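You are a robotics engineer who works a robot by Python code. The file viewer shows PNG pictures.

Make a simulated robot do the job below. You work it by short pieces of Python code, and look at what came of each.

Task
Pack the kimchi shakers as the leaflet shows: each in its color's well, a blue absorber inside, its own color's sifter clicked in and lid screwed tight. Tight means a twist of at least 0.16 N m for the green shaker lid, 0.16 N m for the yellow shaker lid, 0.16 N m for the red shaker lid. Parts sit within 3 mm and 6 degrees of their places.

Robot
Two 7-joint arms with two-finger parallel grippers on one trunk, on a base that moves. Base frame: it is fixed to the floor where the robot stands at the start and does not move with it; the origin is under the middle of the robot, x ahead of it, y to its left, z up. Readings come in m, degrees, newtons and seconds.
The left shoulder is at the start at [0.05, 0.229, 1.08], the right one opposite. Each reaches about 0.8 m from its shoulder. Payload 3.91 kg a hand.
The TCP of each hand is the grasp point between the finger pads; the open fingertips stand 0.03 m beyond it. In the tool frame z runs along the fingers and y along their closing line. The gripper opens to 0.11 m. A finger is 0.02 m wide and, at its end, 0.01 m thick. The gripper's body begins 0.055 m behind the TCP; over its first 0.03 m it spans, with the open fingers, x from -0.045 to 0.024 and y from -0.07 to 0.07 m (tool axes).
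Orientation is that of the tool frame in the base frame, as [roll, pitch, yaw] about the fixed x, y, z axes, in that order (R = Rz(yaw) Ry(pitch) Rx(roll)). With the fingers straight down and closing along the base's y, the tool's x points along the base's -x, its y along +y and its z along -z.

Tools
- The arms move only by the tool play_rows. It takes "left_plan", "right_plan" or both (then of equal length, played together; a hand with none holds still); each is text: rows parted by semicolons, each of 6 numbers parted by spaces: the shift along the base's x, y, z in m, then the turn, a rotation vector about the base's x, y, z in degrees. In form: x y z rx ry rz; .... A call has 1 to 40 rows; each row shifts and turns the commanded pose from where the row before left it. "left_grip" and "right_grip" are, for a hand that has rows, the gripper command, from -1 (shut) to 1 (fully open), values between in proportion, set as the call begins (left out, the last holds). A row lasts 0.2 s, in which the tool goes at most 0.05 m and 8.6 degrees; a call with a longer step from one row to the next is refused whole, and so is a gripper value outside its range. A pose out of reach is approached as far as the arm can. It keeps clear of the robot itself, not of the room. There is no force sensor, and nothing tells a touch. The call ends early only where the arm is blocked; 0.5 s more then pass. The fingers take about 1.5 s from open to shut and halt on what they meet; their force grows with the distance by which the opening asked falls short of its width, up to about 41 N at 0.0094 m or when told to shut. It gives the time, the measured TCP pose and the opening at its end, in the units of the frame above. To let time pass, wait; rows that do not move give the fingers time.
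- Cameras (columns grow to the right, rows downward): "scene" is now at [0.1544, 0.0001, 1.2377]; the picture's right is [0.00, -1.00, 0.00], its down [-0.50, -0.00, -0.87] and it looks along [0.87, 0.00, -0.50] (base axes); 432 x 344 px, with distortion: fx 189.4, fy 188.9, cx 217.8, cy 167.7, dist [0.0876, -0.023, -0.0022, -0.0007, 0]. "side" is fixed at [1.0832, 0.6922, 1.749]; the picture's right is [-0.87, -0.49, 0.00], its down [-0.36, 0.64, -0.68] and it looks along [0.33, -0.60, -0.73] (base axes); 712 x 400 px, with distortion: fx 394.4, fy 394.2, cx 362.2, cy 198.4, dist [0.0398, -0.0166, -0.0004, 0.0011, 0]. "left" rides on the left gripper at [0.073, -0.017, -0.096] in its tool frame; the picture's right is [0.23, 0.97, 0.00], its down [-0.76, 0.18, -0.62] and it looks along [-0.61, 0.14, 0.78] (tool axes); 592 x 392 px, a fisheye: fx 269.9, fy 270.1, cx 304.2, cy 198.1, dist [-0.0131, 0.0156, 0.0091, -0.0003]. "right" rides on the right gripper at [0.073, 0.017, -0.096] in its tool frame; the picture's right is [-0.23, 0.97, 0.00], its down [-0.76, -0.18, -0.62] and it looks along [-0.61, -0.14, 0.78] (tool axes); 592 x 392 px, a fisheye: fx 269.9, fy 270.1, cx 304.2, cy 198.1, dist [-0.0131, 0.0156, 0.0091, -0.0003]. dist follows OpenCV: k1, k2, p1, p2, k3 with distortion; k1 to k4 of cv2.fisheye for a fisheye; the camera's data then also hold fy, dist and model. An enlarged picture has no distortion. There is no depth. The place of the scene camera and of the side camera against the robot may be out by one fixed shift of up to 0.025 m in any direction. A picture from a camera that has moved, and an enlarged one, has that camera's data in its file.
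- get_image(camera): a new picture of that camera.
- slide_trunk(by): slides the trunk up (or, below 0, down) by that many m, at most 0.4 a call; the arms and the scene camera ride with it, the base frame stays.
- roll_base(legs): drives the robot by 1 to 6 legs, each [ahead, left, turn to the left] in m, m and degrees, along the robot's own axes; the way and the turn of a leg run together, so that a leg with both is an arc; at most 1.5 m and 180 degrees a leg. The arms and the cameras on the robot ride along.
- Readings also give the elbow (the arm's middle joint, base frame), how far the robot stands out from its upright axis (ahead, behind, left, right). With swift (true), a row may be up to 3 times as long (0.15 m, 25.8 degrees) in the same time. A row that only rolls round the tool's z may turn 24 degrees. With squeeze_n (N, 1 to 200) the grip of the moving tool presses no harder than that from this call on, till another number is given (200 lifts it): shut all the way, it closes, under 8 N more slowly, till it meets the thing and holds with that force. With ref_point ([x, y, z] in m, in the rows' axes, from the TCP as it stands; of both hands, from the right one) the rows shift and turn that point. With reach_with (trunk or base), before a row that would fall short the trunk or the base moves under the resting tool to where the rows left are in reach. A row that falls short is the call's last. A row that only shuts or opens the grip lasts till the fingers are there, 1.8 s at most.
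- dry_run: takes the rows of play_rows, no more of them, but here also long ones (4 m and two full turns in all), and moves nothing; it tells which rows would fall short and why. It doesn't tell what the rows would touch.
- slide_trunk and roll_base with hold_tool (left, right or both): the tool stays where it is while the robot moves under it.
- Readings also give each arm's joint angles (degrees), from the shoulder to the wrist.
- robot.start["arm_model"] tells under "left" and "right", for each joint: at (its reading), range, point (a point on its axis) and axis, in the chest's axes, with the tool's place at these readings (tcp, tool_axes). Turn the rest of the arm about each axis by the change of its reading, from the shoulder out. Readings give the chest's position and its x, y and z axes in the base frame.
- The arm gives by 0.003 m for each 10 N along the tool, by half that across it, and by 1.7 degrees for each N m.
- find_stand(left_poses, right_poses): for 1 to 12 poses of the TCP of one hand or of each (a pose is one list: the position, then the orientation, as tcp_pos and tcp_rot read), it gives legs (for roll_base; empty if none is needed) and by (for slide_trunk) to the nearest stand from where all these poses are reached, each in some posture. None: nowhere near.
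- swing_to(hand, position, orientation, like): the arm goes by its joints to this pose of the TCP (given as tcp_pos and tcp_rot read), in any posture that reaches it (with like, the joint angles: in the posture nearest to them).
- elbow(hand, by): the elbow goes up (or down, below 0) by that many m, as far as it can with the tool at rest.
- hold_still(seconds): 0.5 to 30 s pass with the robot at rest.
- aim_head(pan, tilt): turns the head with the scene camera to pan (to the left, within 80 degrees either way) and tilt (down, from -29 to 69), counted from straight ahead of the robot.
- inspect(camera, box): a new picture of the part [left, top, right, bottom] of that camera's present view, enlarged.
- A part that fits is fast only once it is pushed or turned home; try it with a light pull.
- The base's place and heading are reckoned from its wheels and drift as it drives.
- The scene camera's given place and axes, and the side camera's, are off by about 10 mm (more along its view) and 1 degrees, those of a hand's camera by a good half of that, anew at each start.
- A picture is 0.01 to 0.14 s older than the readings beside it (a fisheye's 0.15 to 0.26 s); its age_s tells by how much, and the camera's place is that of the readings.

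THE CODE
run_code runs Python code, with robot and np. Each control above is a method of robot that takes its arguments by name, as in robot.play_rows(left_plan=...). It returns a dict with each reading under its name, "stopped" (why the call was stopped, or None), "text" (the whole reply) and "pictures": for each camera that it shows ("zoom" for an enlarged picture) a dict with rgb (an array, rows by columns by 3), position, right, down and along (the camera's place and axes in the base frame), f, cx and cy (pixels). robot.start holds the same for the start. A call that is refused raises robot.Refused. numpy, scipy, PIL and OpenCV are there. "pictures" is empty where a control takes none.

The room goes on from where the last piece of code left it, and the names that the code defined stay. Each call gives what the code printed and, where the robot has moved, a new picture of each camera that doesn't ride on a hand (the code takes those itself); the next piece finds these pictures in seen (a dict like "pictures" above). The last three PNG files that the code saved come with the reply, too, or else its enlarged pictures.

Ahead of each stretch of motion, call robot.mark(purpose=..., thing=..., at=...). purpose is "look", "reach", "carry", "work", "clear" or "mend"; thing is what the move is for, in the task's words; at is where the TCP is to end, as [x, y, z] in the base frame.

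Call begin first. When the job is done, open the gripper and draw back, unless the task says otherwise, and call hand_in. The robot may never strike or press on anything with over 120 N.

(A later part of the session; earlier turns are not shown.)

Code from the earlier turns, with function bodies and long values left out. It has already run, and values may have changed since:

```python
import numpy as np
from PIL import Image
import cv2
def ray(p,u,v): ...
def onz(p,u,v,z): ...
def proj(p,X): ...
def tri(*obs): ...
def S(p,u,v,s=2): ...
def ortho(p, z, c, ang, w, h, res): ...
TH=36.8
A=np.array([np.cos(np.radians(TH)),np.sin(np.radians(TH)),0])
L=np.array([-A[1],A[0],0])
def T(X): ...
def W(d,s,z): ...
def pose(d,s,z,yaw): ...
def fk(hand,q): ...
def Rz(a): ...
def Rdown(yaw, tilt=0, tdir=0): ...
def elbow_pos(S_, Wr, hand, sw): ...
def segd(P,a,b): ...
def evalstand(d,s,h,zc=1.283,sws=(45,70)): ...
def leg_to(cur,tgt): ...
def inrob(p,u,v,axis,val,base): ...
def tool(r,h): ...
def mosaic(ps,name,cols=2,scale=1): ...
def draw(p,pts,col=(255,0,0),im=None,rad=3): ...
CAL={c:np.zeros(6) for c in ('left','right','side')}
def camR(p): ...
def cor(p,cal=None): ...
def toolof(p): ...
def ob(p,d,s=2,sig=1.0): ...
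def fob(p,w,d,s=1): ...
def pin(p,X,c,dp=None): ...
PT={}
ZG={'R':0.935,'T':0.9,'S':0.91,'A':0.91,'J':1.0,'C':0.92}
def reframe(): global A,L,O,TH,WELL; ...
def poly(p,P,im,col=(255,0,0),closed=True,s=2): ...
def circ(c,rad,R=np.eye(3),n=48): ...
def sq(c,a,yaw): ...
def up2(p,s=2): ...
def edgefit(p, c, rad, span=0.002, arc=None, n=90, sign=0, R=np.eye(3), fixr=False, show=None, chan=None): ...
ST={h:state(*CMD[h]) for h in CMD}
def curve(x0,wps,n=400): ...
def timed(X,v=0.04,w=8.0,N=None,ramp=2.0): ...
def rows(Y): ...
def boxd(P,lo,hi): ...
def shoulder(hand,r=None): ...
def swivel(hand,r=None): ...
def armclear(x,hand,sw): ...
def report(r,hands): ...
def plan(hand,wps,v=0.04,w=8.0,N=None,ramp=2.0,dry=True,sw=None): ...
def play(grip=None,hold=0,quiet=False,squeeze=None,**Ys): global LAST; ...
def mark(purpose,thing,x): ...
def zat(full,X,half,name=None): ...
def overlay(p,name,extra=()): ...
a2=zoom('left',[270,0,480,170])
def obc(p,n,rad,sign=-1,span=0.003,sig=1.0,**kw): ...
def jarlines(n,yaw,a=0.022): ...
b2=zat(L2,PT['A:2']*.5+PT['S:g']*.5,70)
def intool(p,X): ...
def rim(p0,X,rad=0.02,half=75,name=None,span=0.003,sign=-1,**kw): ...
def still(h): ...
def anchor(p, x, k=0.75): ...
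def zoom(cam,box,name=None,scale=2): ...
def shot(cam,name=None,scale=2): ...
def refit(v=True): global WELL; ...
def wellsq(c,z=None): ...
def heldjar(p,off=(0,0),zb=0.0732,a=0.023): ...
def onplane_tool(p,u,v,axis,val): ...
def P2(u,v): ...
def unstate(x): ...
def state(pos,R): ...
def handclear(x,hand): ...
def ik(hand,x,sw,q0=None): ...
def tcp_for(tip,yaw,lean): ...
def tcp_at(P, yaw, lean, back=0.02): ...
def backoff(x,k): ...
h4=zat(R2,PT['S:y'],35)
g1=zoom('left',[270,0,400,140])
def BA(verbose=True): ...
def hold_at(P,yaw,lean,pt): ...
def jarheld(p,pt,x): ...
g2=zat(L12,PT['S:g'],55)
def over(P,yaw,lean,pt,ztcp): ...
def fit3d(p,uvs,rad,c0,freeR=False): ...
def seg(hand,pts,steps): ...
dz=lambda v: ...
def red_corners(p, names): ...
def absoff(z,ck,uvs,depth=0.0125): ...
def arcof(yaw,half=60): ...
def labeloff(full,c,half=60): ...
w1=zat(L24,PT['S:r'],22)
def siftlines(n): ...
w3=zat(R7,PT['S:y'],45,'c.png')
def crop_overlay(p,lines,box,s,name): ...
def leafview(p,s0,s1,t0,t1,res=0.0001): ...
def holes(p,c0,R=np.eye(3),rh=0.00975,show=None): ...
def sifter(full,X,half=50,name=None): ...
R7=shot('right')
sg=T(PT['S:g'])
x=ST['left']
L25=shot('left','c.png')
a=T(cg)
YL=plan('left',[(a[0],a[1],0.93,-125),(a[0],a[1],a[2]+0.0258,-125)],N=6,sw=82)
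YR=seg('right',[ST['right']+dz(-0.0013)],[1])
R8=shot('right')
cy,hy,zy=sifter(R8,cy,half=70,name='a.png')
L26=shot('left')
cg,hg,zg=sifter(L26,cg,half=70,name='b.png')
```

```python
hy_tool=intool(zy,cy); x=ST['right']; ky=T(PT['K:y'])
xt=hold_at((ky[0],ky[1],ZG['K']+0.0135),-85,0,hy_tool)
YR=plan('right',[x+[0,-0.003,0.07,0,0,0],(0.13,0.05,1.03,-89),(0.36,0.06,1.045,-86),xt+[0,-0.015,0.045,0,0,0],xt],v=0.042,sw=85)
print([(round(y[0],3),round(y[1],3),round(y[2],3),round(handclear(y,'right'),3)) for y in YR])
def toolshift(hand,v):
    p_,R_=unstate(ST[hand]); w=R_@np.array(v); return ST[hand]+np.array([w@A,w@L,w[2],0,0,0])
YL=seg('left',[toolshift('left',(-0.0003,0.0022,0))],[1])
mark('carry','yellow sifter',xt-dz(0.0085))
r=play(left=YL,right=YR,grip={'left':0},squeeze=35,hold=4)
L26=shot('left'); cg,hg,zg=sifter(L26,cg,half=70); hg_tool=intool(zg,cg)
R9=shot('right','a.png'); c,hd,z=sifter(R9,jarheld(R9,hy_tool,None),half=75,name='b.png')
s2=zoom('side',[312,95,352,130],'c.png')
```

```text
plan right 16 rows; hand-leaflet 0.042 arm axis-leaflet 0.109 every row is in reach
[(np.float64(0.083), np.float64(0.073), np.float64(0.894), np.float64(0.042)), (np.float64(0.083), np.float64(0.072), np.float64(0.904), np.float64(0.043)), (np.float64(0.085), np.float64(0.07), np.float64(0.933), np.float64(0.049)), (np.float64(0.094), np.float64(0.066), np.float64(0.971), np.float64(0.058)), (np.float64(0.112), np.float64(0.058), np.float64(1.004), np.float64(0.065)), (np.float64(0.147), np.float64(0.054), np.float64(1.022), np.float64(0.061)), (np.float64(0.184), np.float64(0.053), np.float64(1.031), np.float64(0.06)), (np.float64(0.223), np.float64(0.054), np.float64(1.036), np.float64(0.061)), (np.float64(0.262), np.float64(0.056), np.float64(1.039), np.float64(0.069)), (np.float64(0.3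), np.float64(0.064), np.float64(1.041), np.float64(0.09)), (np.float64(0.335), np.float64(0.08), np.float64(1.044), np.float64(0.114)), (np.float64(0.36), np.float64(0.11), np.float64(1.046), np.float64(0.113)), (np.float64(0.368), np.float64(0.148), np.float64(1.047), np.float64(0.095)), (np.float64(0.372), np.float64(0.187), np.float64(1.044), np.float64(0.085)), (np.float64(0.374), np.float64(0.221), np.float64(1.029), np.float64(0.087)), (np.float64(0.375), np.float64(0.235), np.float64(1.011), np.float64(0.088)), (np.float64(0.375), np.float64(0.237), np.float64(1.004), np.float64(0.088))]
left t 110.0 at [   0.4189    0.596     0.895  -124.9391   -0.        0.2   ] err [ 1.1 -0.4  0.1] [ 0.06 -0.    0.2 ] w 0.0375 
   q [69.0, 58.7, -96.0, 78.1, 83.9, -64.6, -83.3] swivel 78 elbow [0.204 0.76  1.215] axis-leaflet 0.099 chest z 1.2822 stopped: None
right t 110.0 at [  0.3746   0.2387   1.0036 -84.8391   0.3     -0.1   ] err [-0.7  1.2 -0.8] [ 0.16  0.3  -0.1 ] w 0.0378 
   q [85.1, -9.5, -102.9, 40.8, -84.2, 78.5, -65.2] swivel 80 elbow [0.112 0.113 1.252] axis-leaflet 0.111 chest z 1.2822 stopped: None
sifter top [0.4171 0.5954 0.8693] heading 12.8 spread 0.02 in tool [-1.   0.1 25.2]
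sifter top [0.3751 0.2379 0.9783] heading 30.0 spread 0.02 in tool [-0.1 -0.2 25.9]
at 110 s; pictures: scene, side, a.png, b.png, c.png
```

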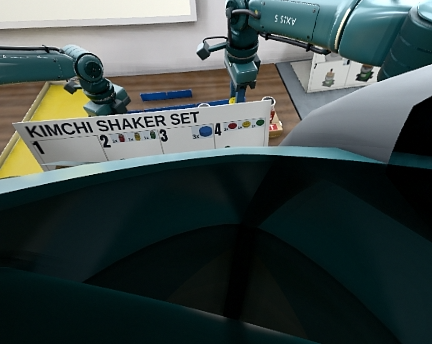

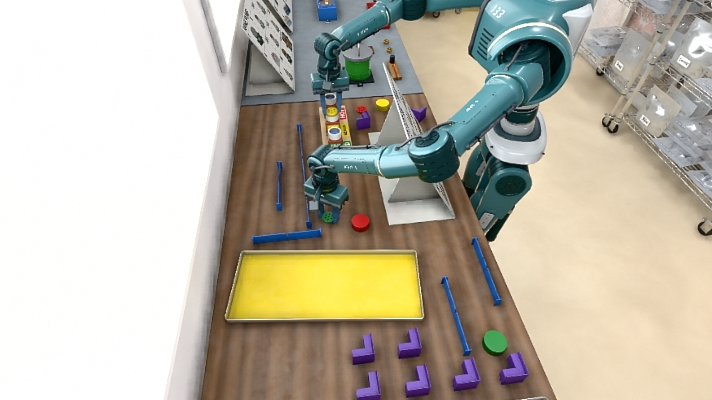

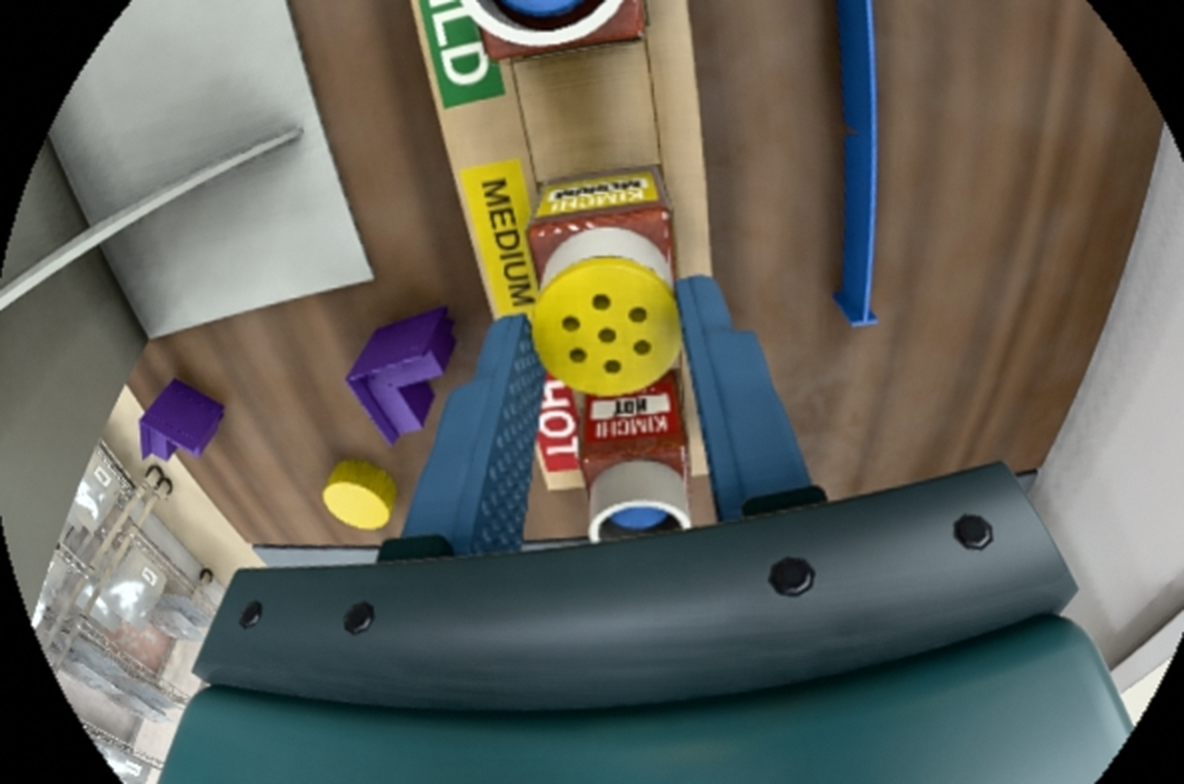

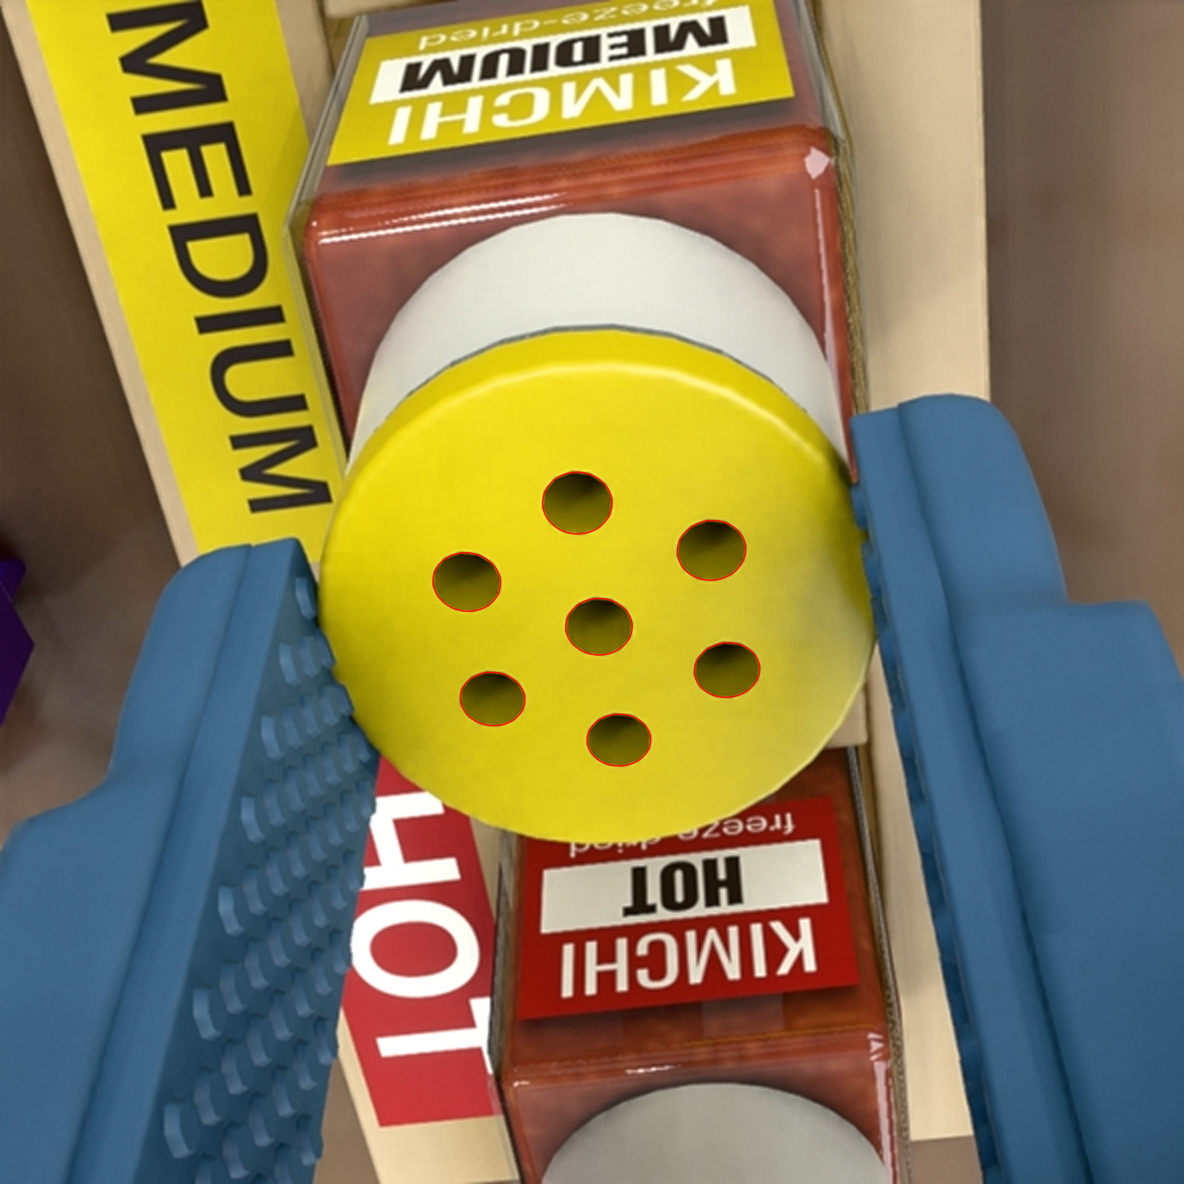

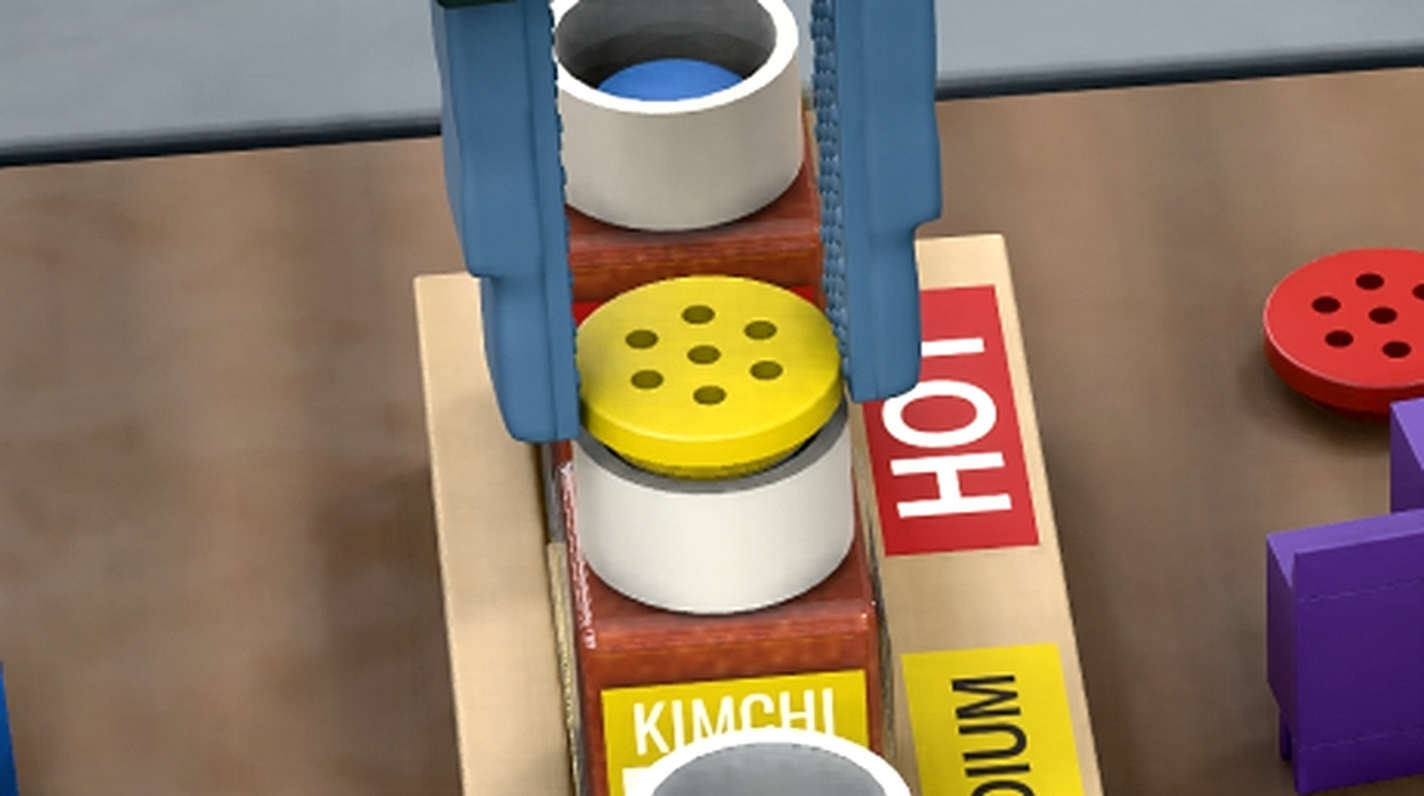

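```python
R9=shot('right','a.png')
try: labeloff(R9,'y')
except Exception as e: print(e)
K=PT['K:y']; c=jarheld(R9,hy_tool,None); print(T(c),T(K))
z=zat(R9,K,60)
overlay(z,'b.png',[circ(K,0.02),circ(K-[0,0,0.025],0.02),circ(c,0.0195),circ(c-[0,0,0.005],0.0195)])
zoom('side',[312,95,352,130],'c.png')
```

```text
label y shift [[-1.5, -3.2], [-1.8, -0.6], [-1.0, -0.8], [-1.0, -3.1]] length 67.01 hand higher by 7.5
[0.3751 0.2379 0.9781] [0.3751 0.2372 0.9648]
at 110 s; pictures: a.png, b.png, c.png
```

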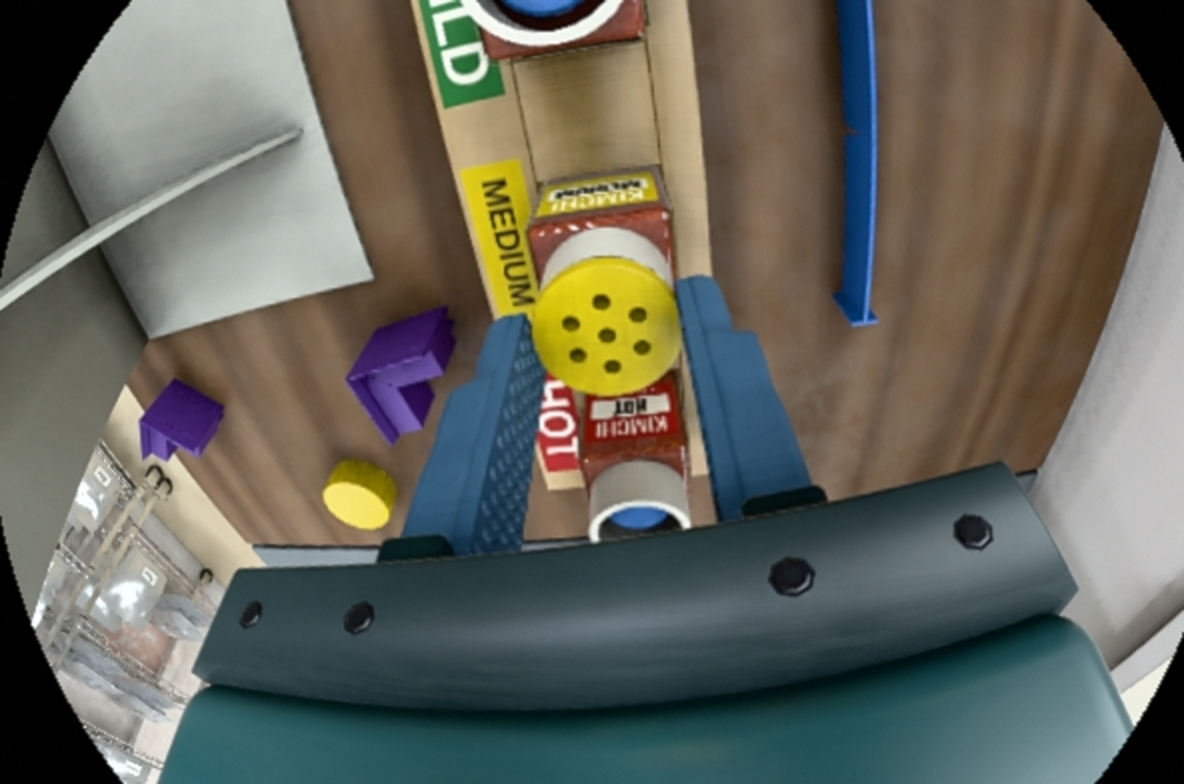

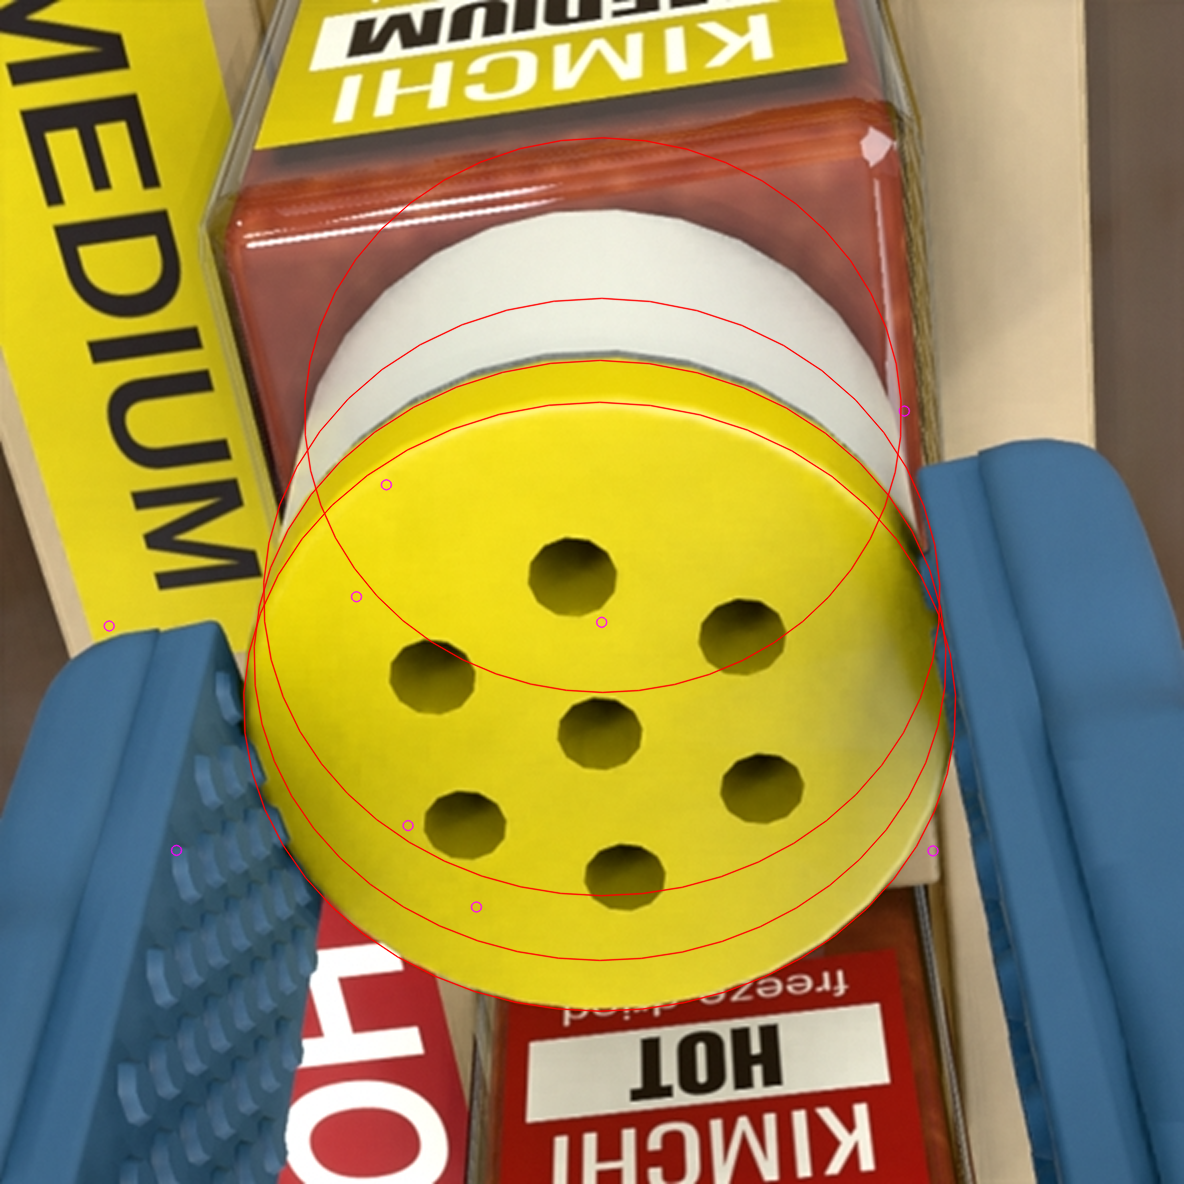

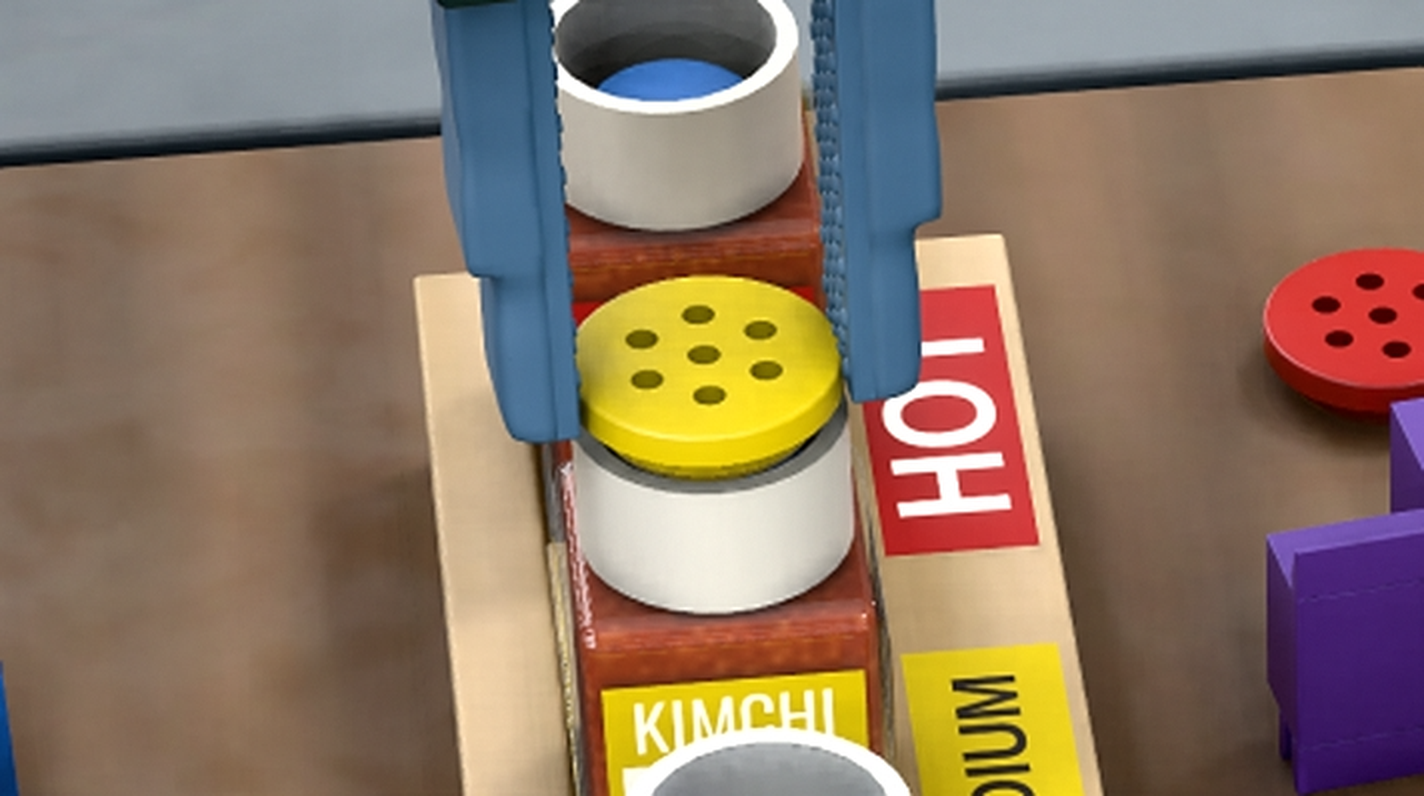

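```python
print({k:v for k,v in CAL.items()})
print([n for n in PT])
zs=zoom('side',[322,102,342,122],'c.png')
z1=zat(R9,PT['K:g'],60,'a.png'); overlay(z1,'a.png',[circ(PT['K:g'],0.02),circ(PT['K:g'],0.017)])
z2=zat(R9,PT['K:r'],45); overlay(z2,'b.png',[circ(PT['K:r'],0.02),circ(PT['K:r'],0.017)])
```

```text
{'left': array([-0.0016, -0.0018, -0.0038,  0.0076,  0.0029,  0.0062]), 'right': array([ 0.001 , -0.0018,  0.0058, -0.0007, -0.0053,  0.0018]), 'side': array([-0.0007,  0.02  ,  0.0096, -0.0103, -0.0115, -0.028 ])}
['A:1', 'A:2', 'A:3', 'C:g', 'C:r', 'C:y', 'J:hot', 'J:med', 'J:mild', 'R:BL', 'R:BR', 'R:FL', 'R:FR', 'R:gBL', 'R:gBR', 'R:gFL', 'R:gFR', 'R:lgBL', 'R:lgBR', 'R:lgFL', 'R:lgFR', 'R:lrBL', 'R:lrBR', 'R:lrFL', 'R:lrFR', 'R:lyBL', 'R:lyBR', 'R:lyFL', 'R:lyFR', 'R:rBL', 'R:rBR', 'R:rFL', 'R:rFR', 'R:yBL', 'R:yBR', 'R:yFL', 'R:yFR', 'S:g', 'S:r', 'S:y', 'T:FL', 'T:corner', 'T:leafBL', 'T:leafBR', 'leafTR', 'J:mild0', 'K:g', 'K:y', 'K:r']
at 110 s; pictures: c.png, a.png, b.png
```

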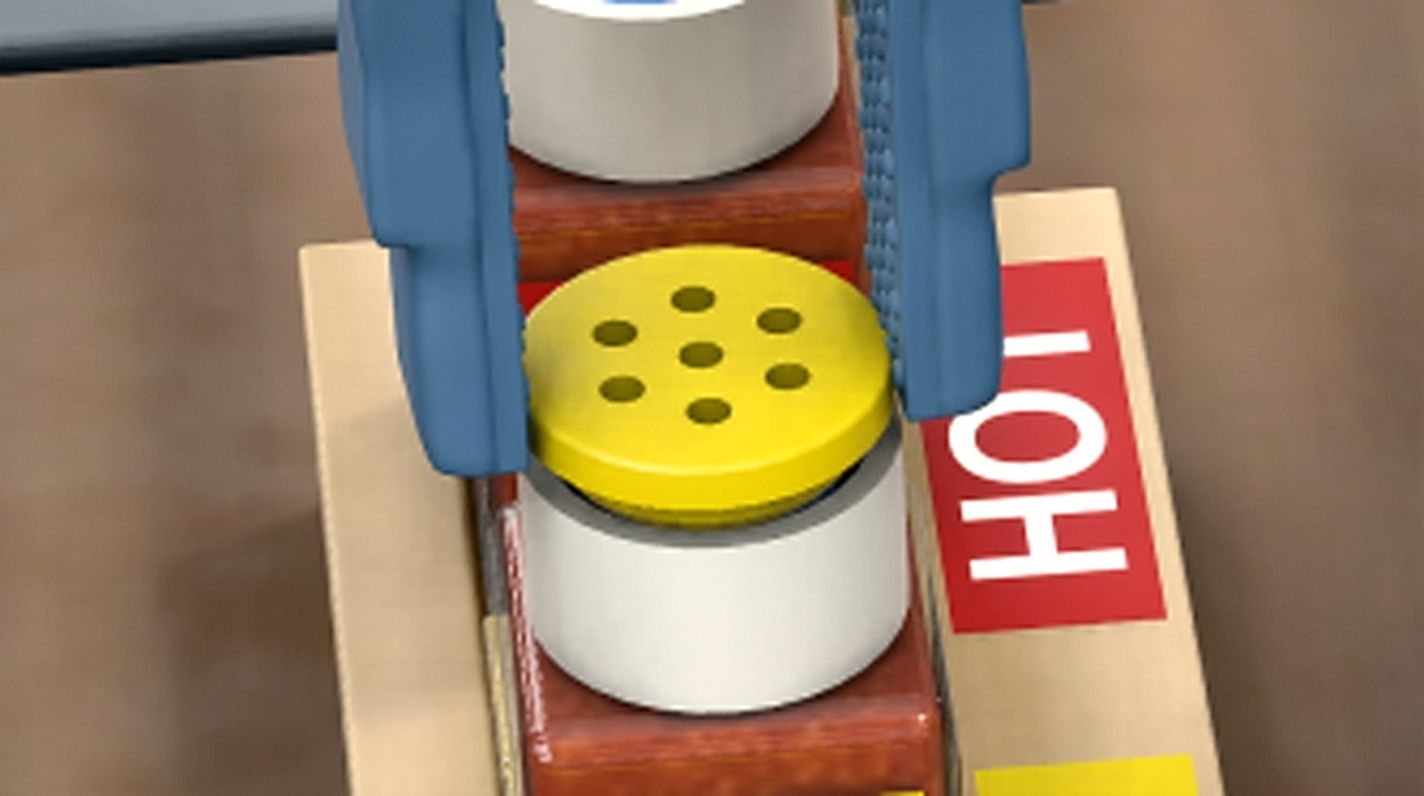

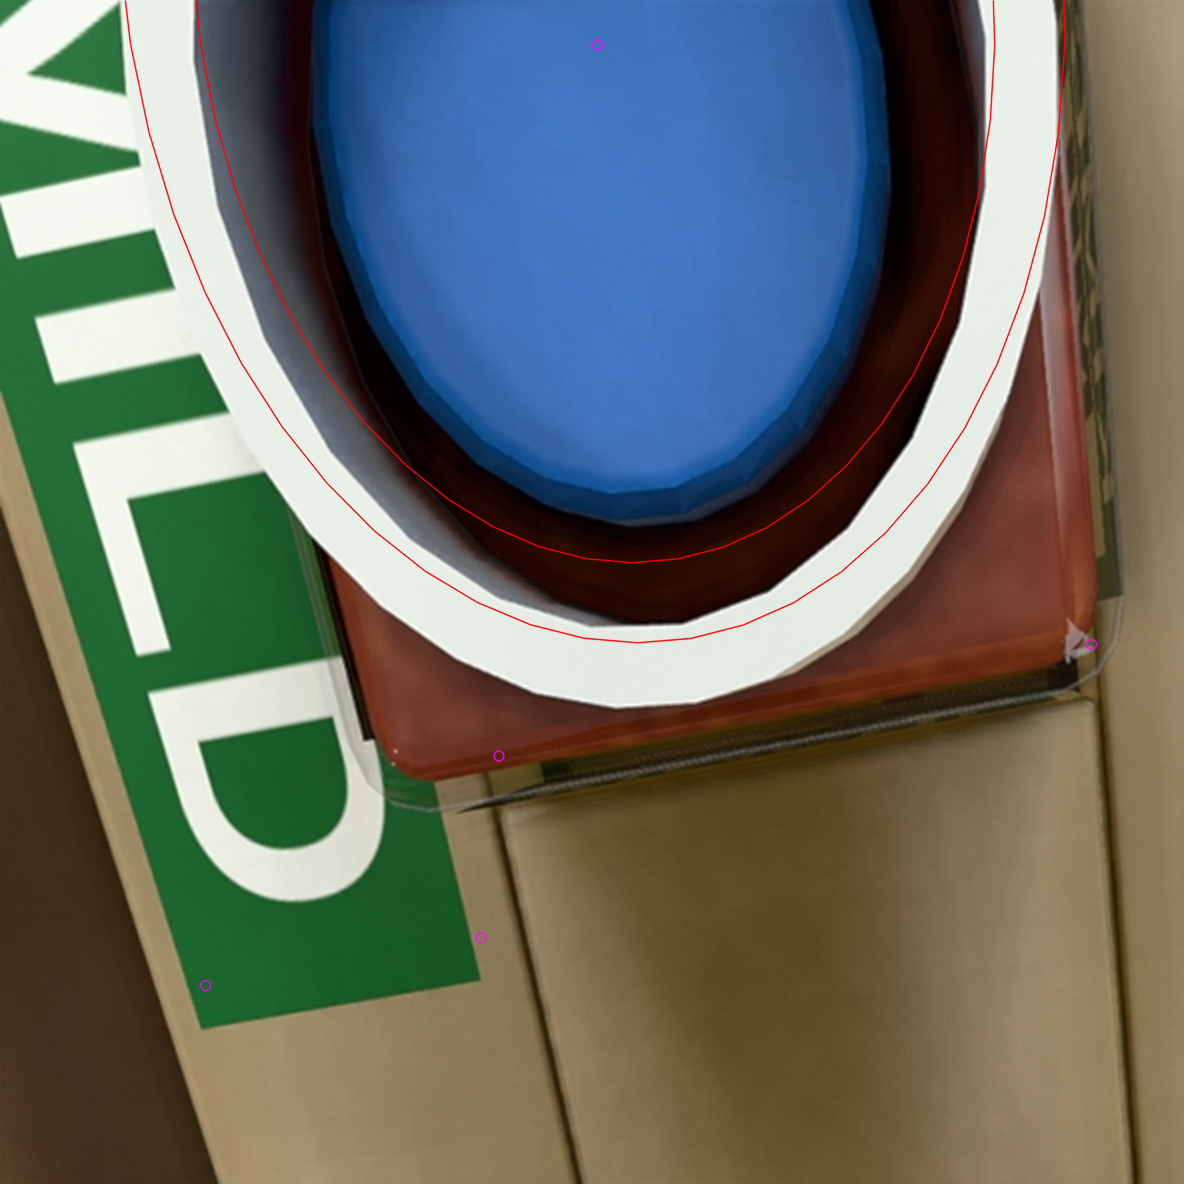

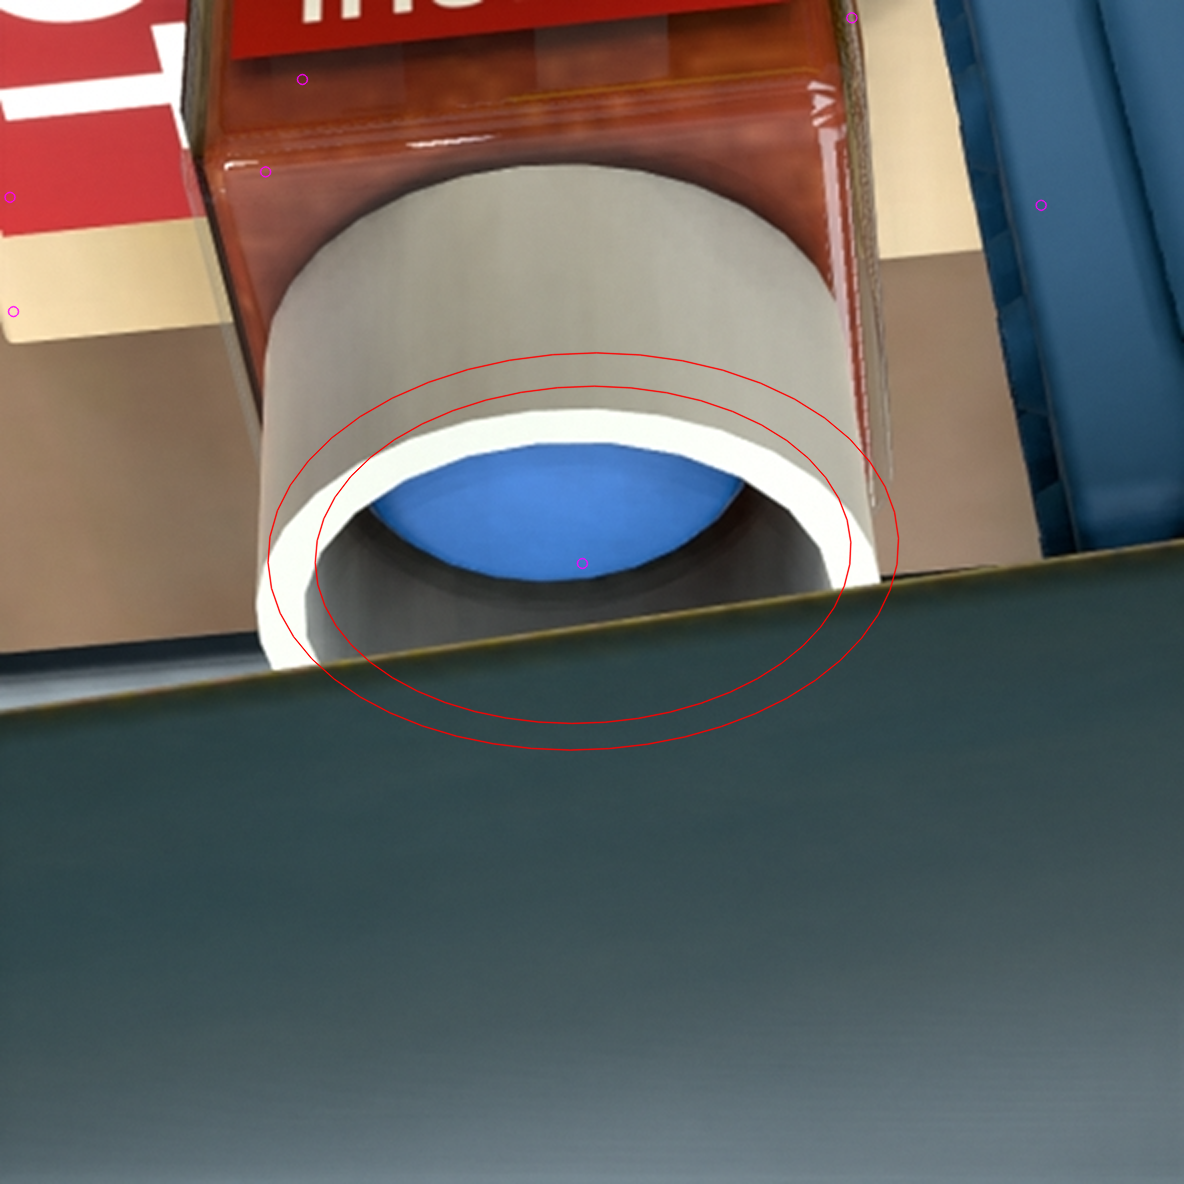

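```python
def arcfit(z,X,a0,a1,rad=0.02,sign=-1,span=0.005,chan=None,show=None):
    c,r,e,k=edgefit(cor(z),X,rad,span=span,arc=(TH+a0,TH+a1),sign=sign,fixr=True,show=show,chan=chan,n=60); return c,e,k
im1=up2(z1); cg,e,k=arcfit(z1,PT['K:g']-0.0024*L,-170,-10,show=im1); print('g',(T(cg)-T(PT['K:g']))*1000,e,k)
im2=up2(z2); cr,e,k=arcfit(z2,PT['K:r']-0.005*L-0.001*A,20,160,span=0.002,show=im2); print('r',(T(cr)-T(PT['K:r']))*1000,e,k)
im3=up2(z); cy,e,k=arcfit(z,PT['K:y']-0.003*L,50,130,span=0.0008,sign=1,show=im3); print('y',(T(cy)-T(PT['K:y']))*1000,e,k)
o=cor(z)['position']; print(T(o))
# side camera
ims=up2(zs); cs,e,k=arcfit(zs,PT['K:y'],30,150,sign=1,span=0.002,show=ims); print('side rim',(T(cs)-T(PT['K:y']))*1000,e,k)
cen,rh,hd,rad=holes(zs,c,show=ims); print('side sifter',(T(cen)-T(cs))*1000,rh,hd)
os_=cor(zs)['position']; print(T(os_))
Image.fromarray(im3).save('a.png'); Image.fromarray(im2).save('b.png'); Image.fromarray(ims).save('c.png')
```

```text
g [-0.6895 -2.4891  0.    ] 5.990013496627242e-05 57
r [-1.4817 -4.9388  0.    ] 3.874006980113427e-05 60
y [-0.5894 -2.948   0.    ] 3.9049848517866415e-05 60
[0.3864 0.3102 1.0944]
side rim [0.4624 1.1403 0.    ] 6.531675530258713e-05 60
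side sifter [ 0.4145  5.3745 13.323 ] 0.009785329062871303 30.53702504374216
[0.4283 1.3195 1.7284]
at 110 s; pictures: a.png, b.png, c.png
```

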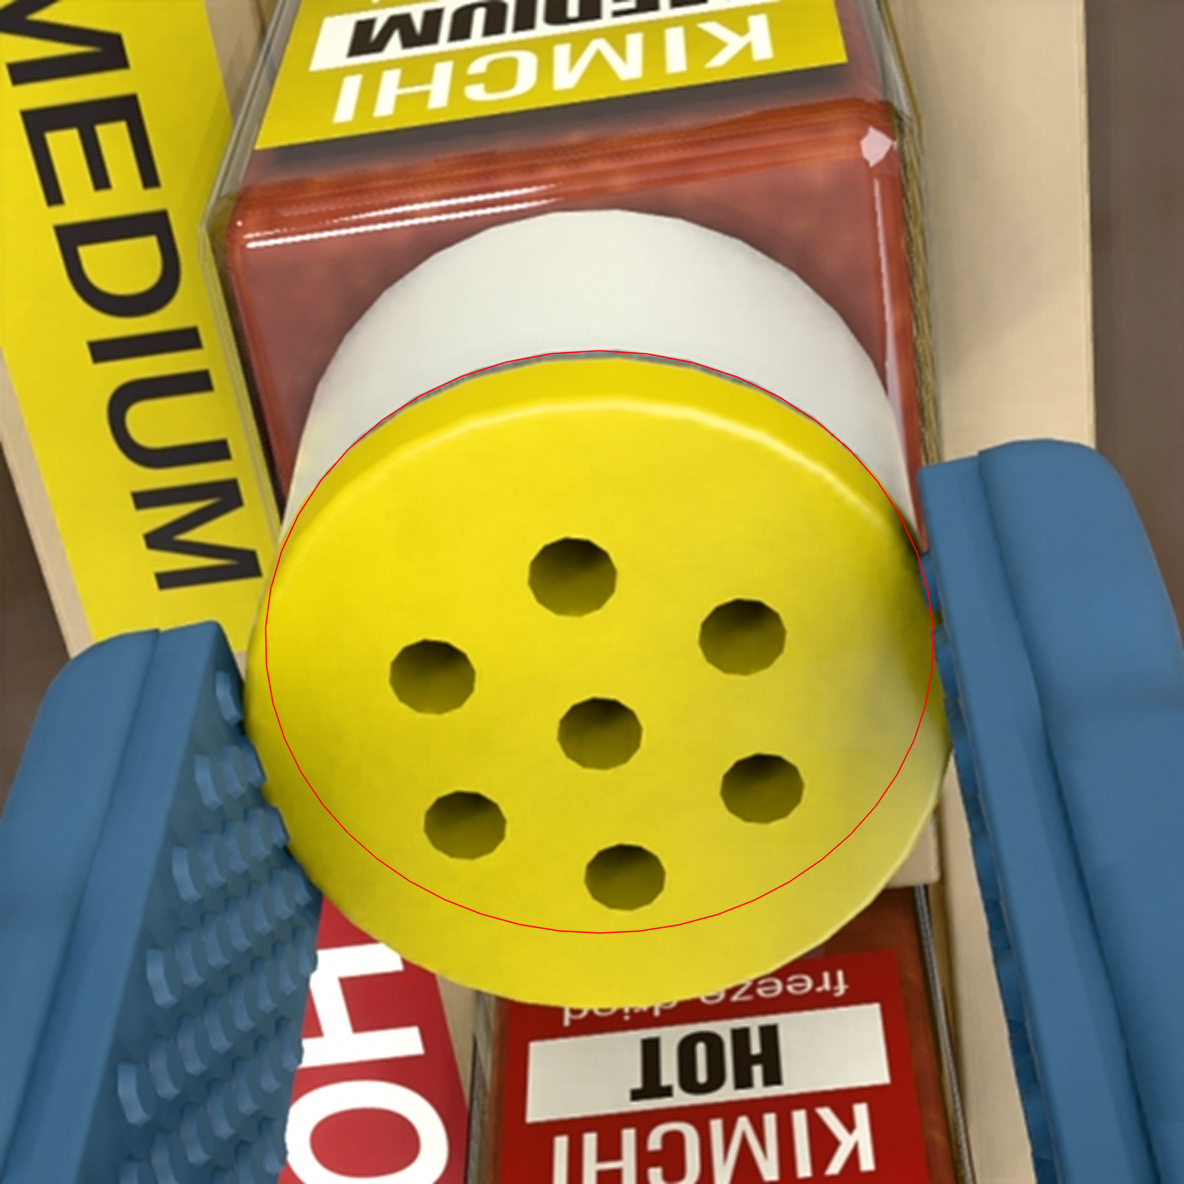

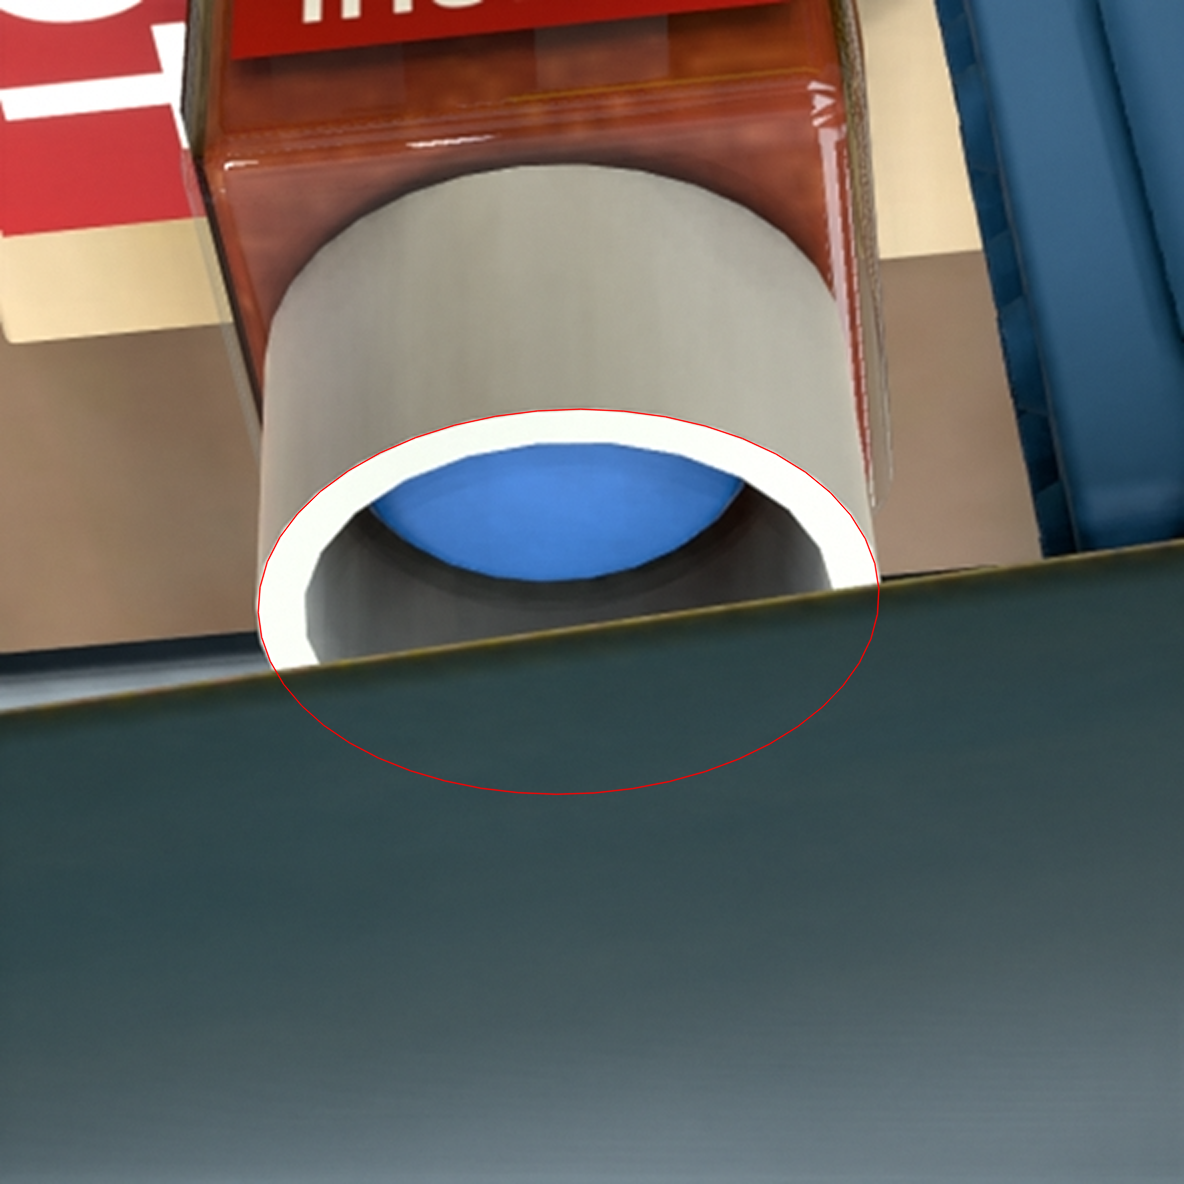

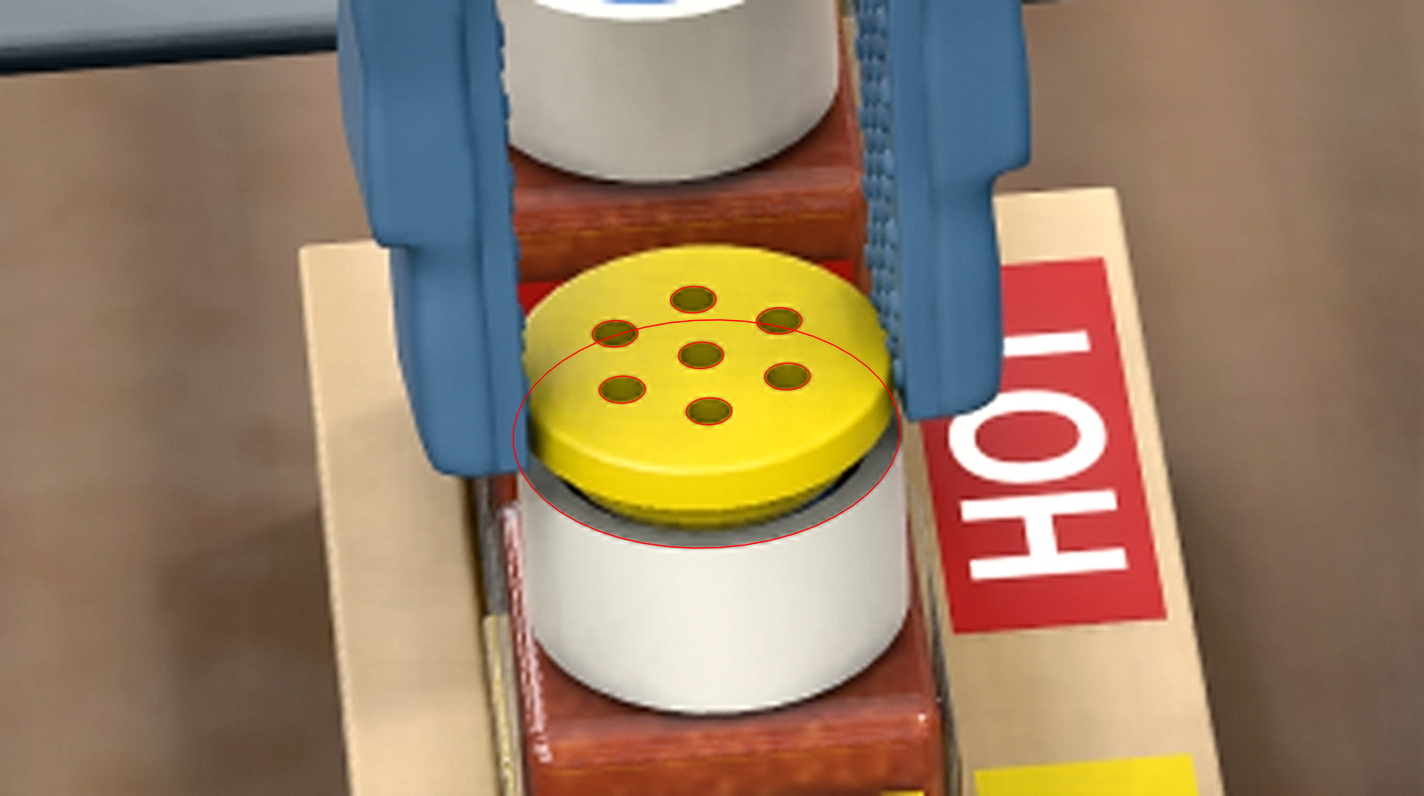

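```python
def sidesift(c_,box,guess,name=None):
    zs=zoom('side',box); ims=up2(zs); K=PT['K:'+c_]
    cs,e,k=arcfit(zs,K+0.001*L,30,150,sign=1,span=0.002,show=ims)
    cen,rh,hd,rad=holes(zs,guess,show=ims)
    if name: Image.fromarray(ims).save(name)
    print('side: rim',np.round((T(cs)-T(K))*1000,2),'e %.5f'%e,'sifter-rim',np.round((T(cen)-T(cs))*1000,2),'hd %.1f'%hd); return cen,cs
x=ST['right']+np.array([-0.0004,-0.0029,-0.0003,0,0,0])
mark('carry','yellow sifter',x+dz(-0.0065))
play(right=seg('right',[x],[2]),hold=2)
R10=shot('right'); z=zat(R10,PT['K:y'],60); im3=up2(z)
cy,e,k=arcfit(z,PT['K:y']-0.003*L,50,130,span=0.0012,sign=1,show=im3); cc=jarheld(R10,hy_tool,None); cen,rh,hd,rad=holes(z,cc,show=im3)
print('hand: sifter-rim',np.round((T(cen)-T(cy))*1000,2),e,rh); Image.fromarray(im3).save('a.png')
sidesift('y',[322,102,342,122],PT['K:y']+[0,0,0.0112]+0.001*L,'b.png')
```

```text
right t 110.9 at [  0.375    0.2335   1.0045 -84.9391   0.3     -0.1   ] err [ 0.2 -1.1  0.4] [ 0.06  0.3  -0.1 ] w 0.0378 
   q [85.2, -8.7, -103.0, 41.5, -84.3, 78.4, -65.2] swivel 80 elbow [0.11  0.108 1.252] axis-leaflet 0.113 chest z 1.2822 stopped: None
hand: sifter-rim [ 0.15 -0.16 12.96] 3.840582684837626e-05 0.009760765032702555
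side: rim [0.47 1.11 0.  ] e 0.00009 sifter-rim [-0.24 -1.39 11.2 ] hd 30.3
at 111 s; pictures: scene, side, a.png, b.png
```

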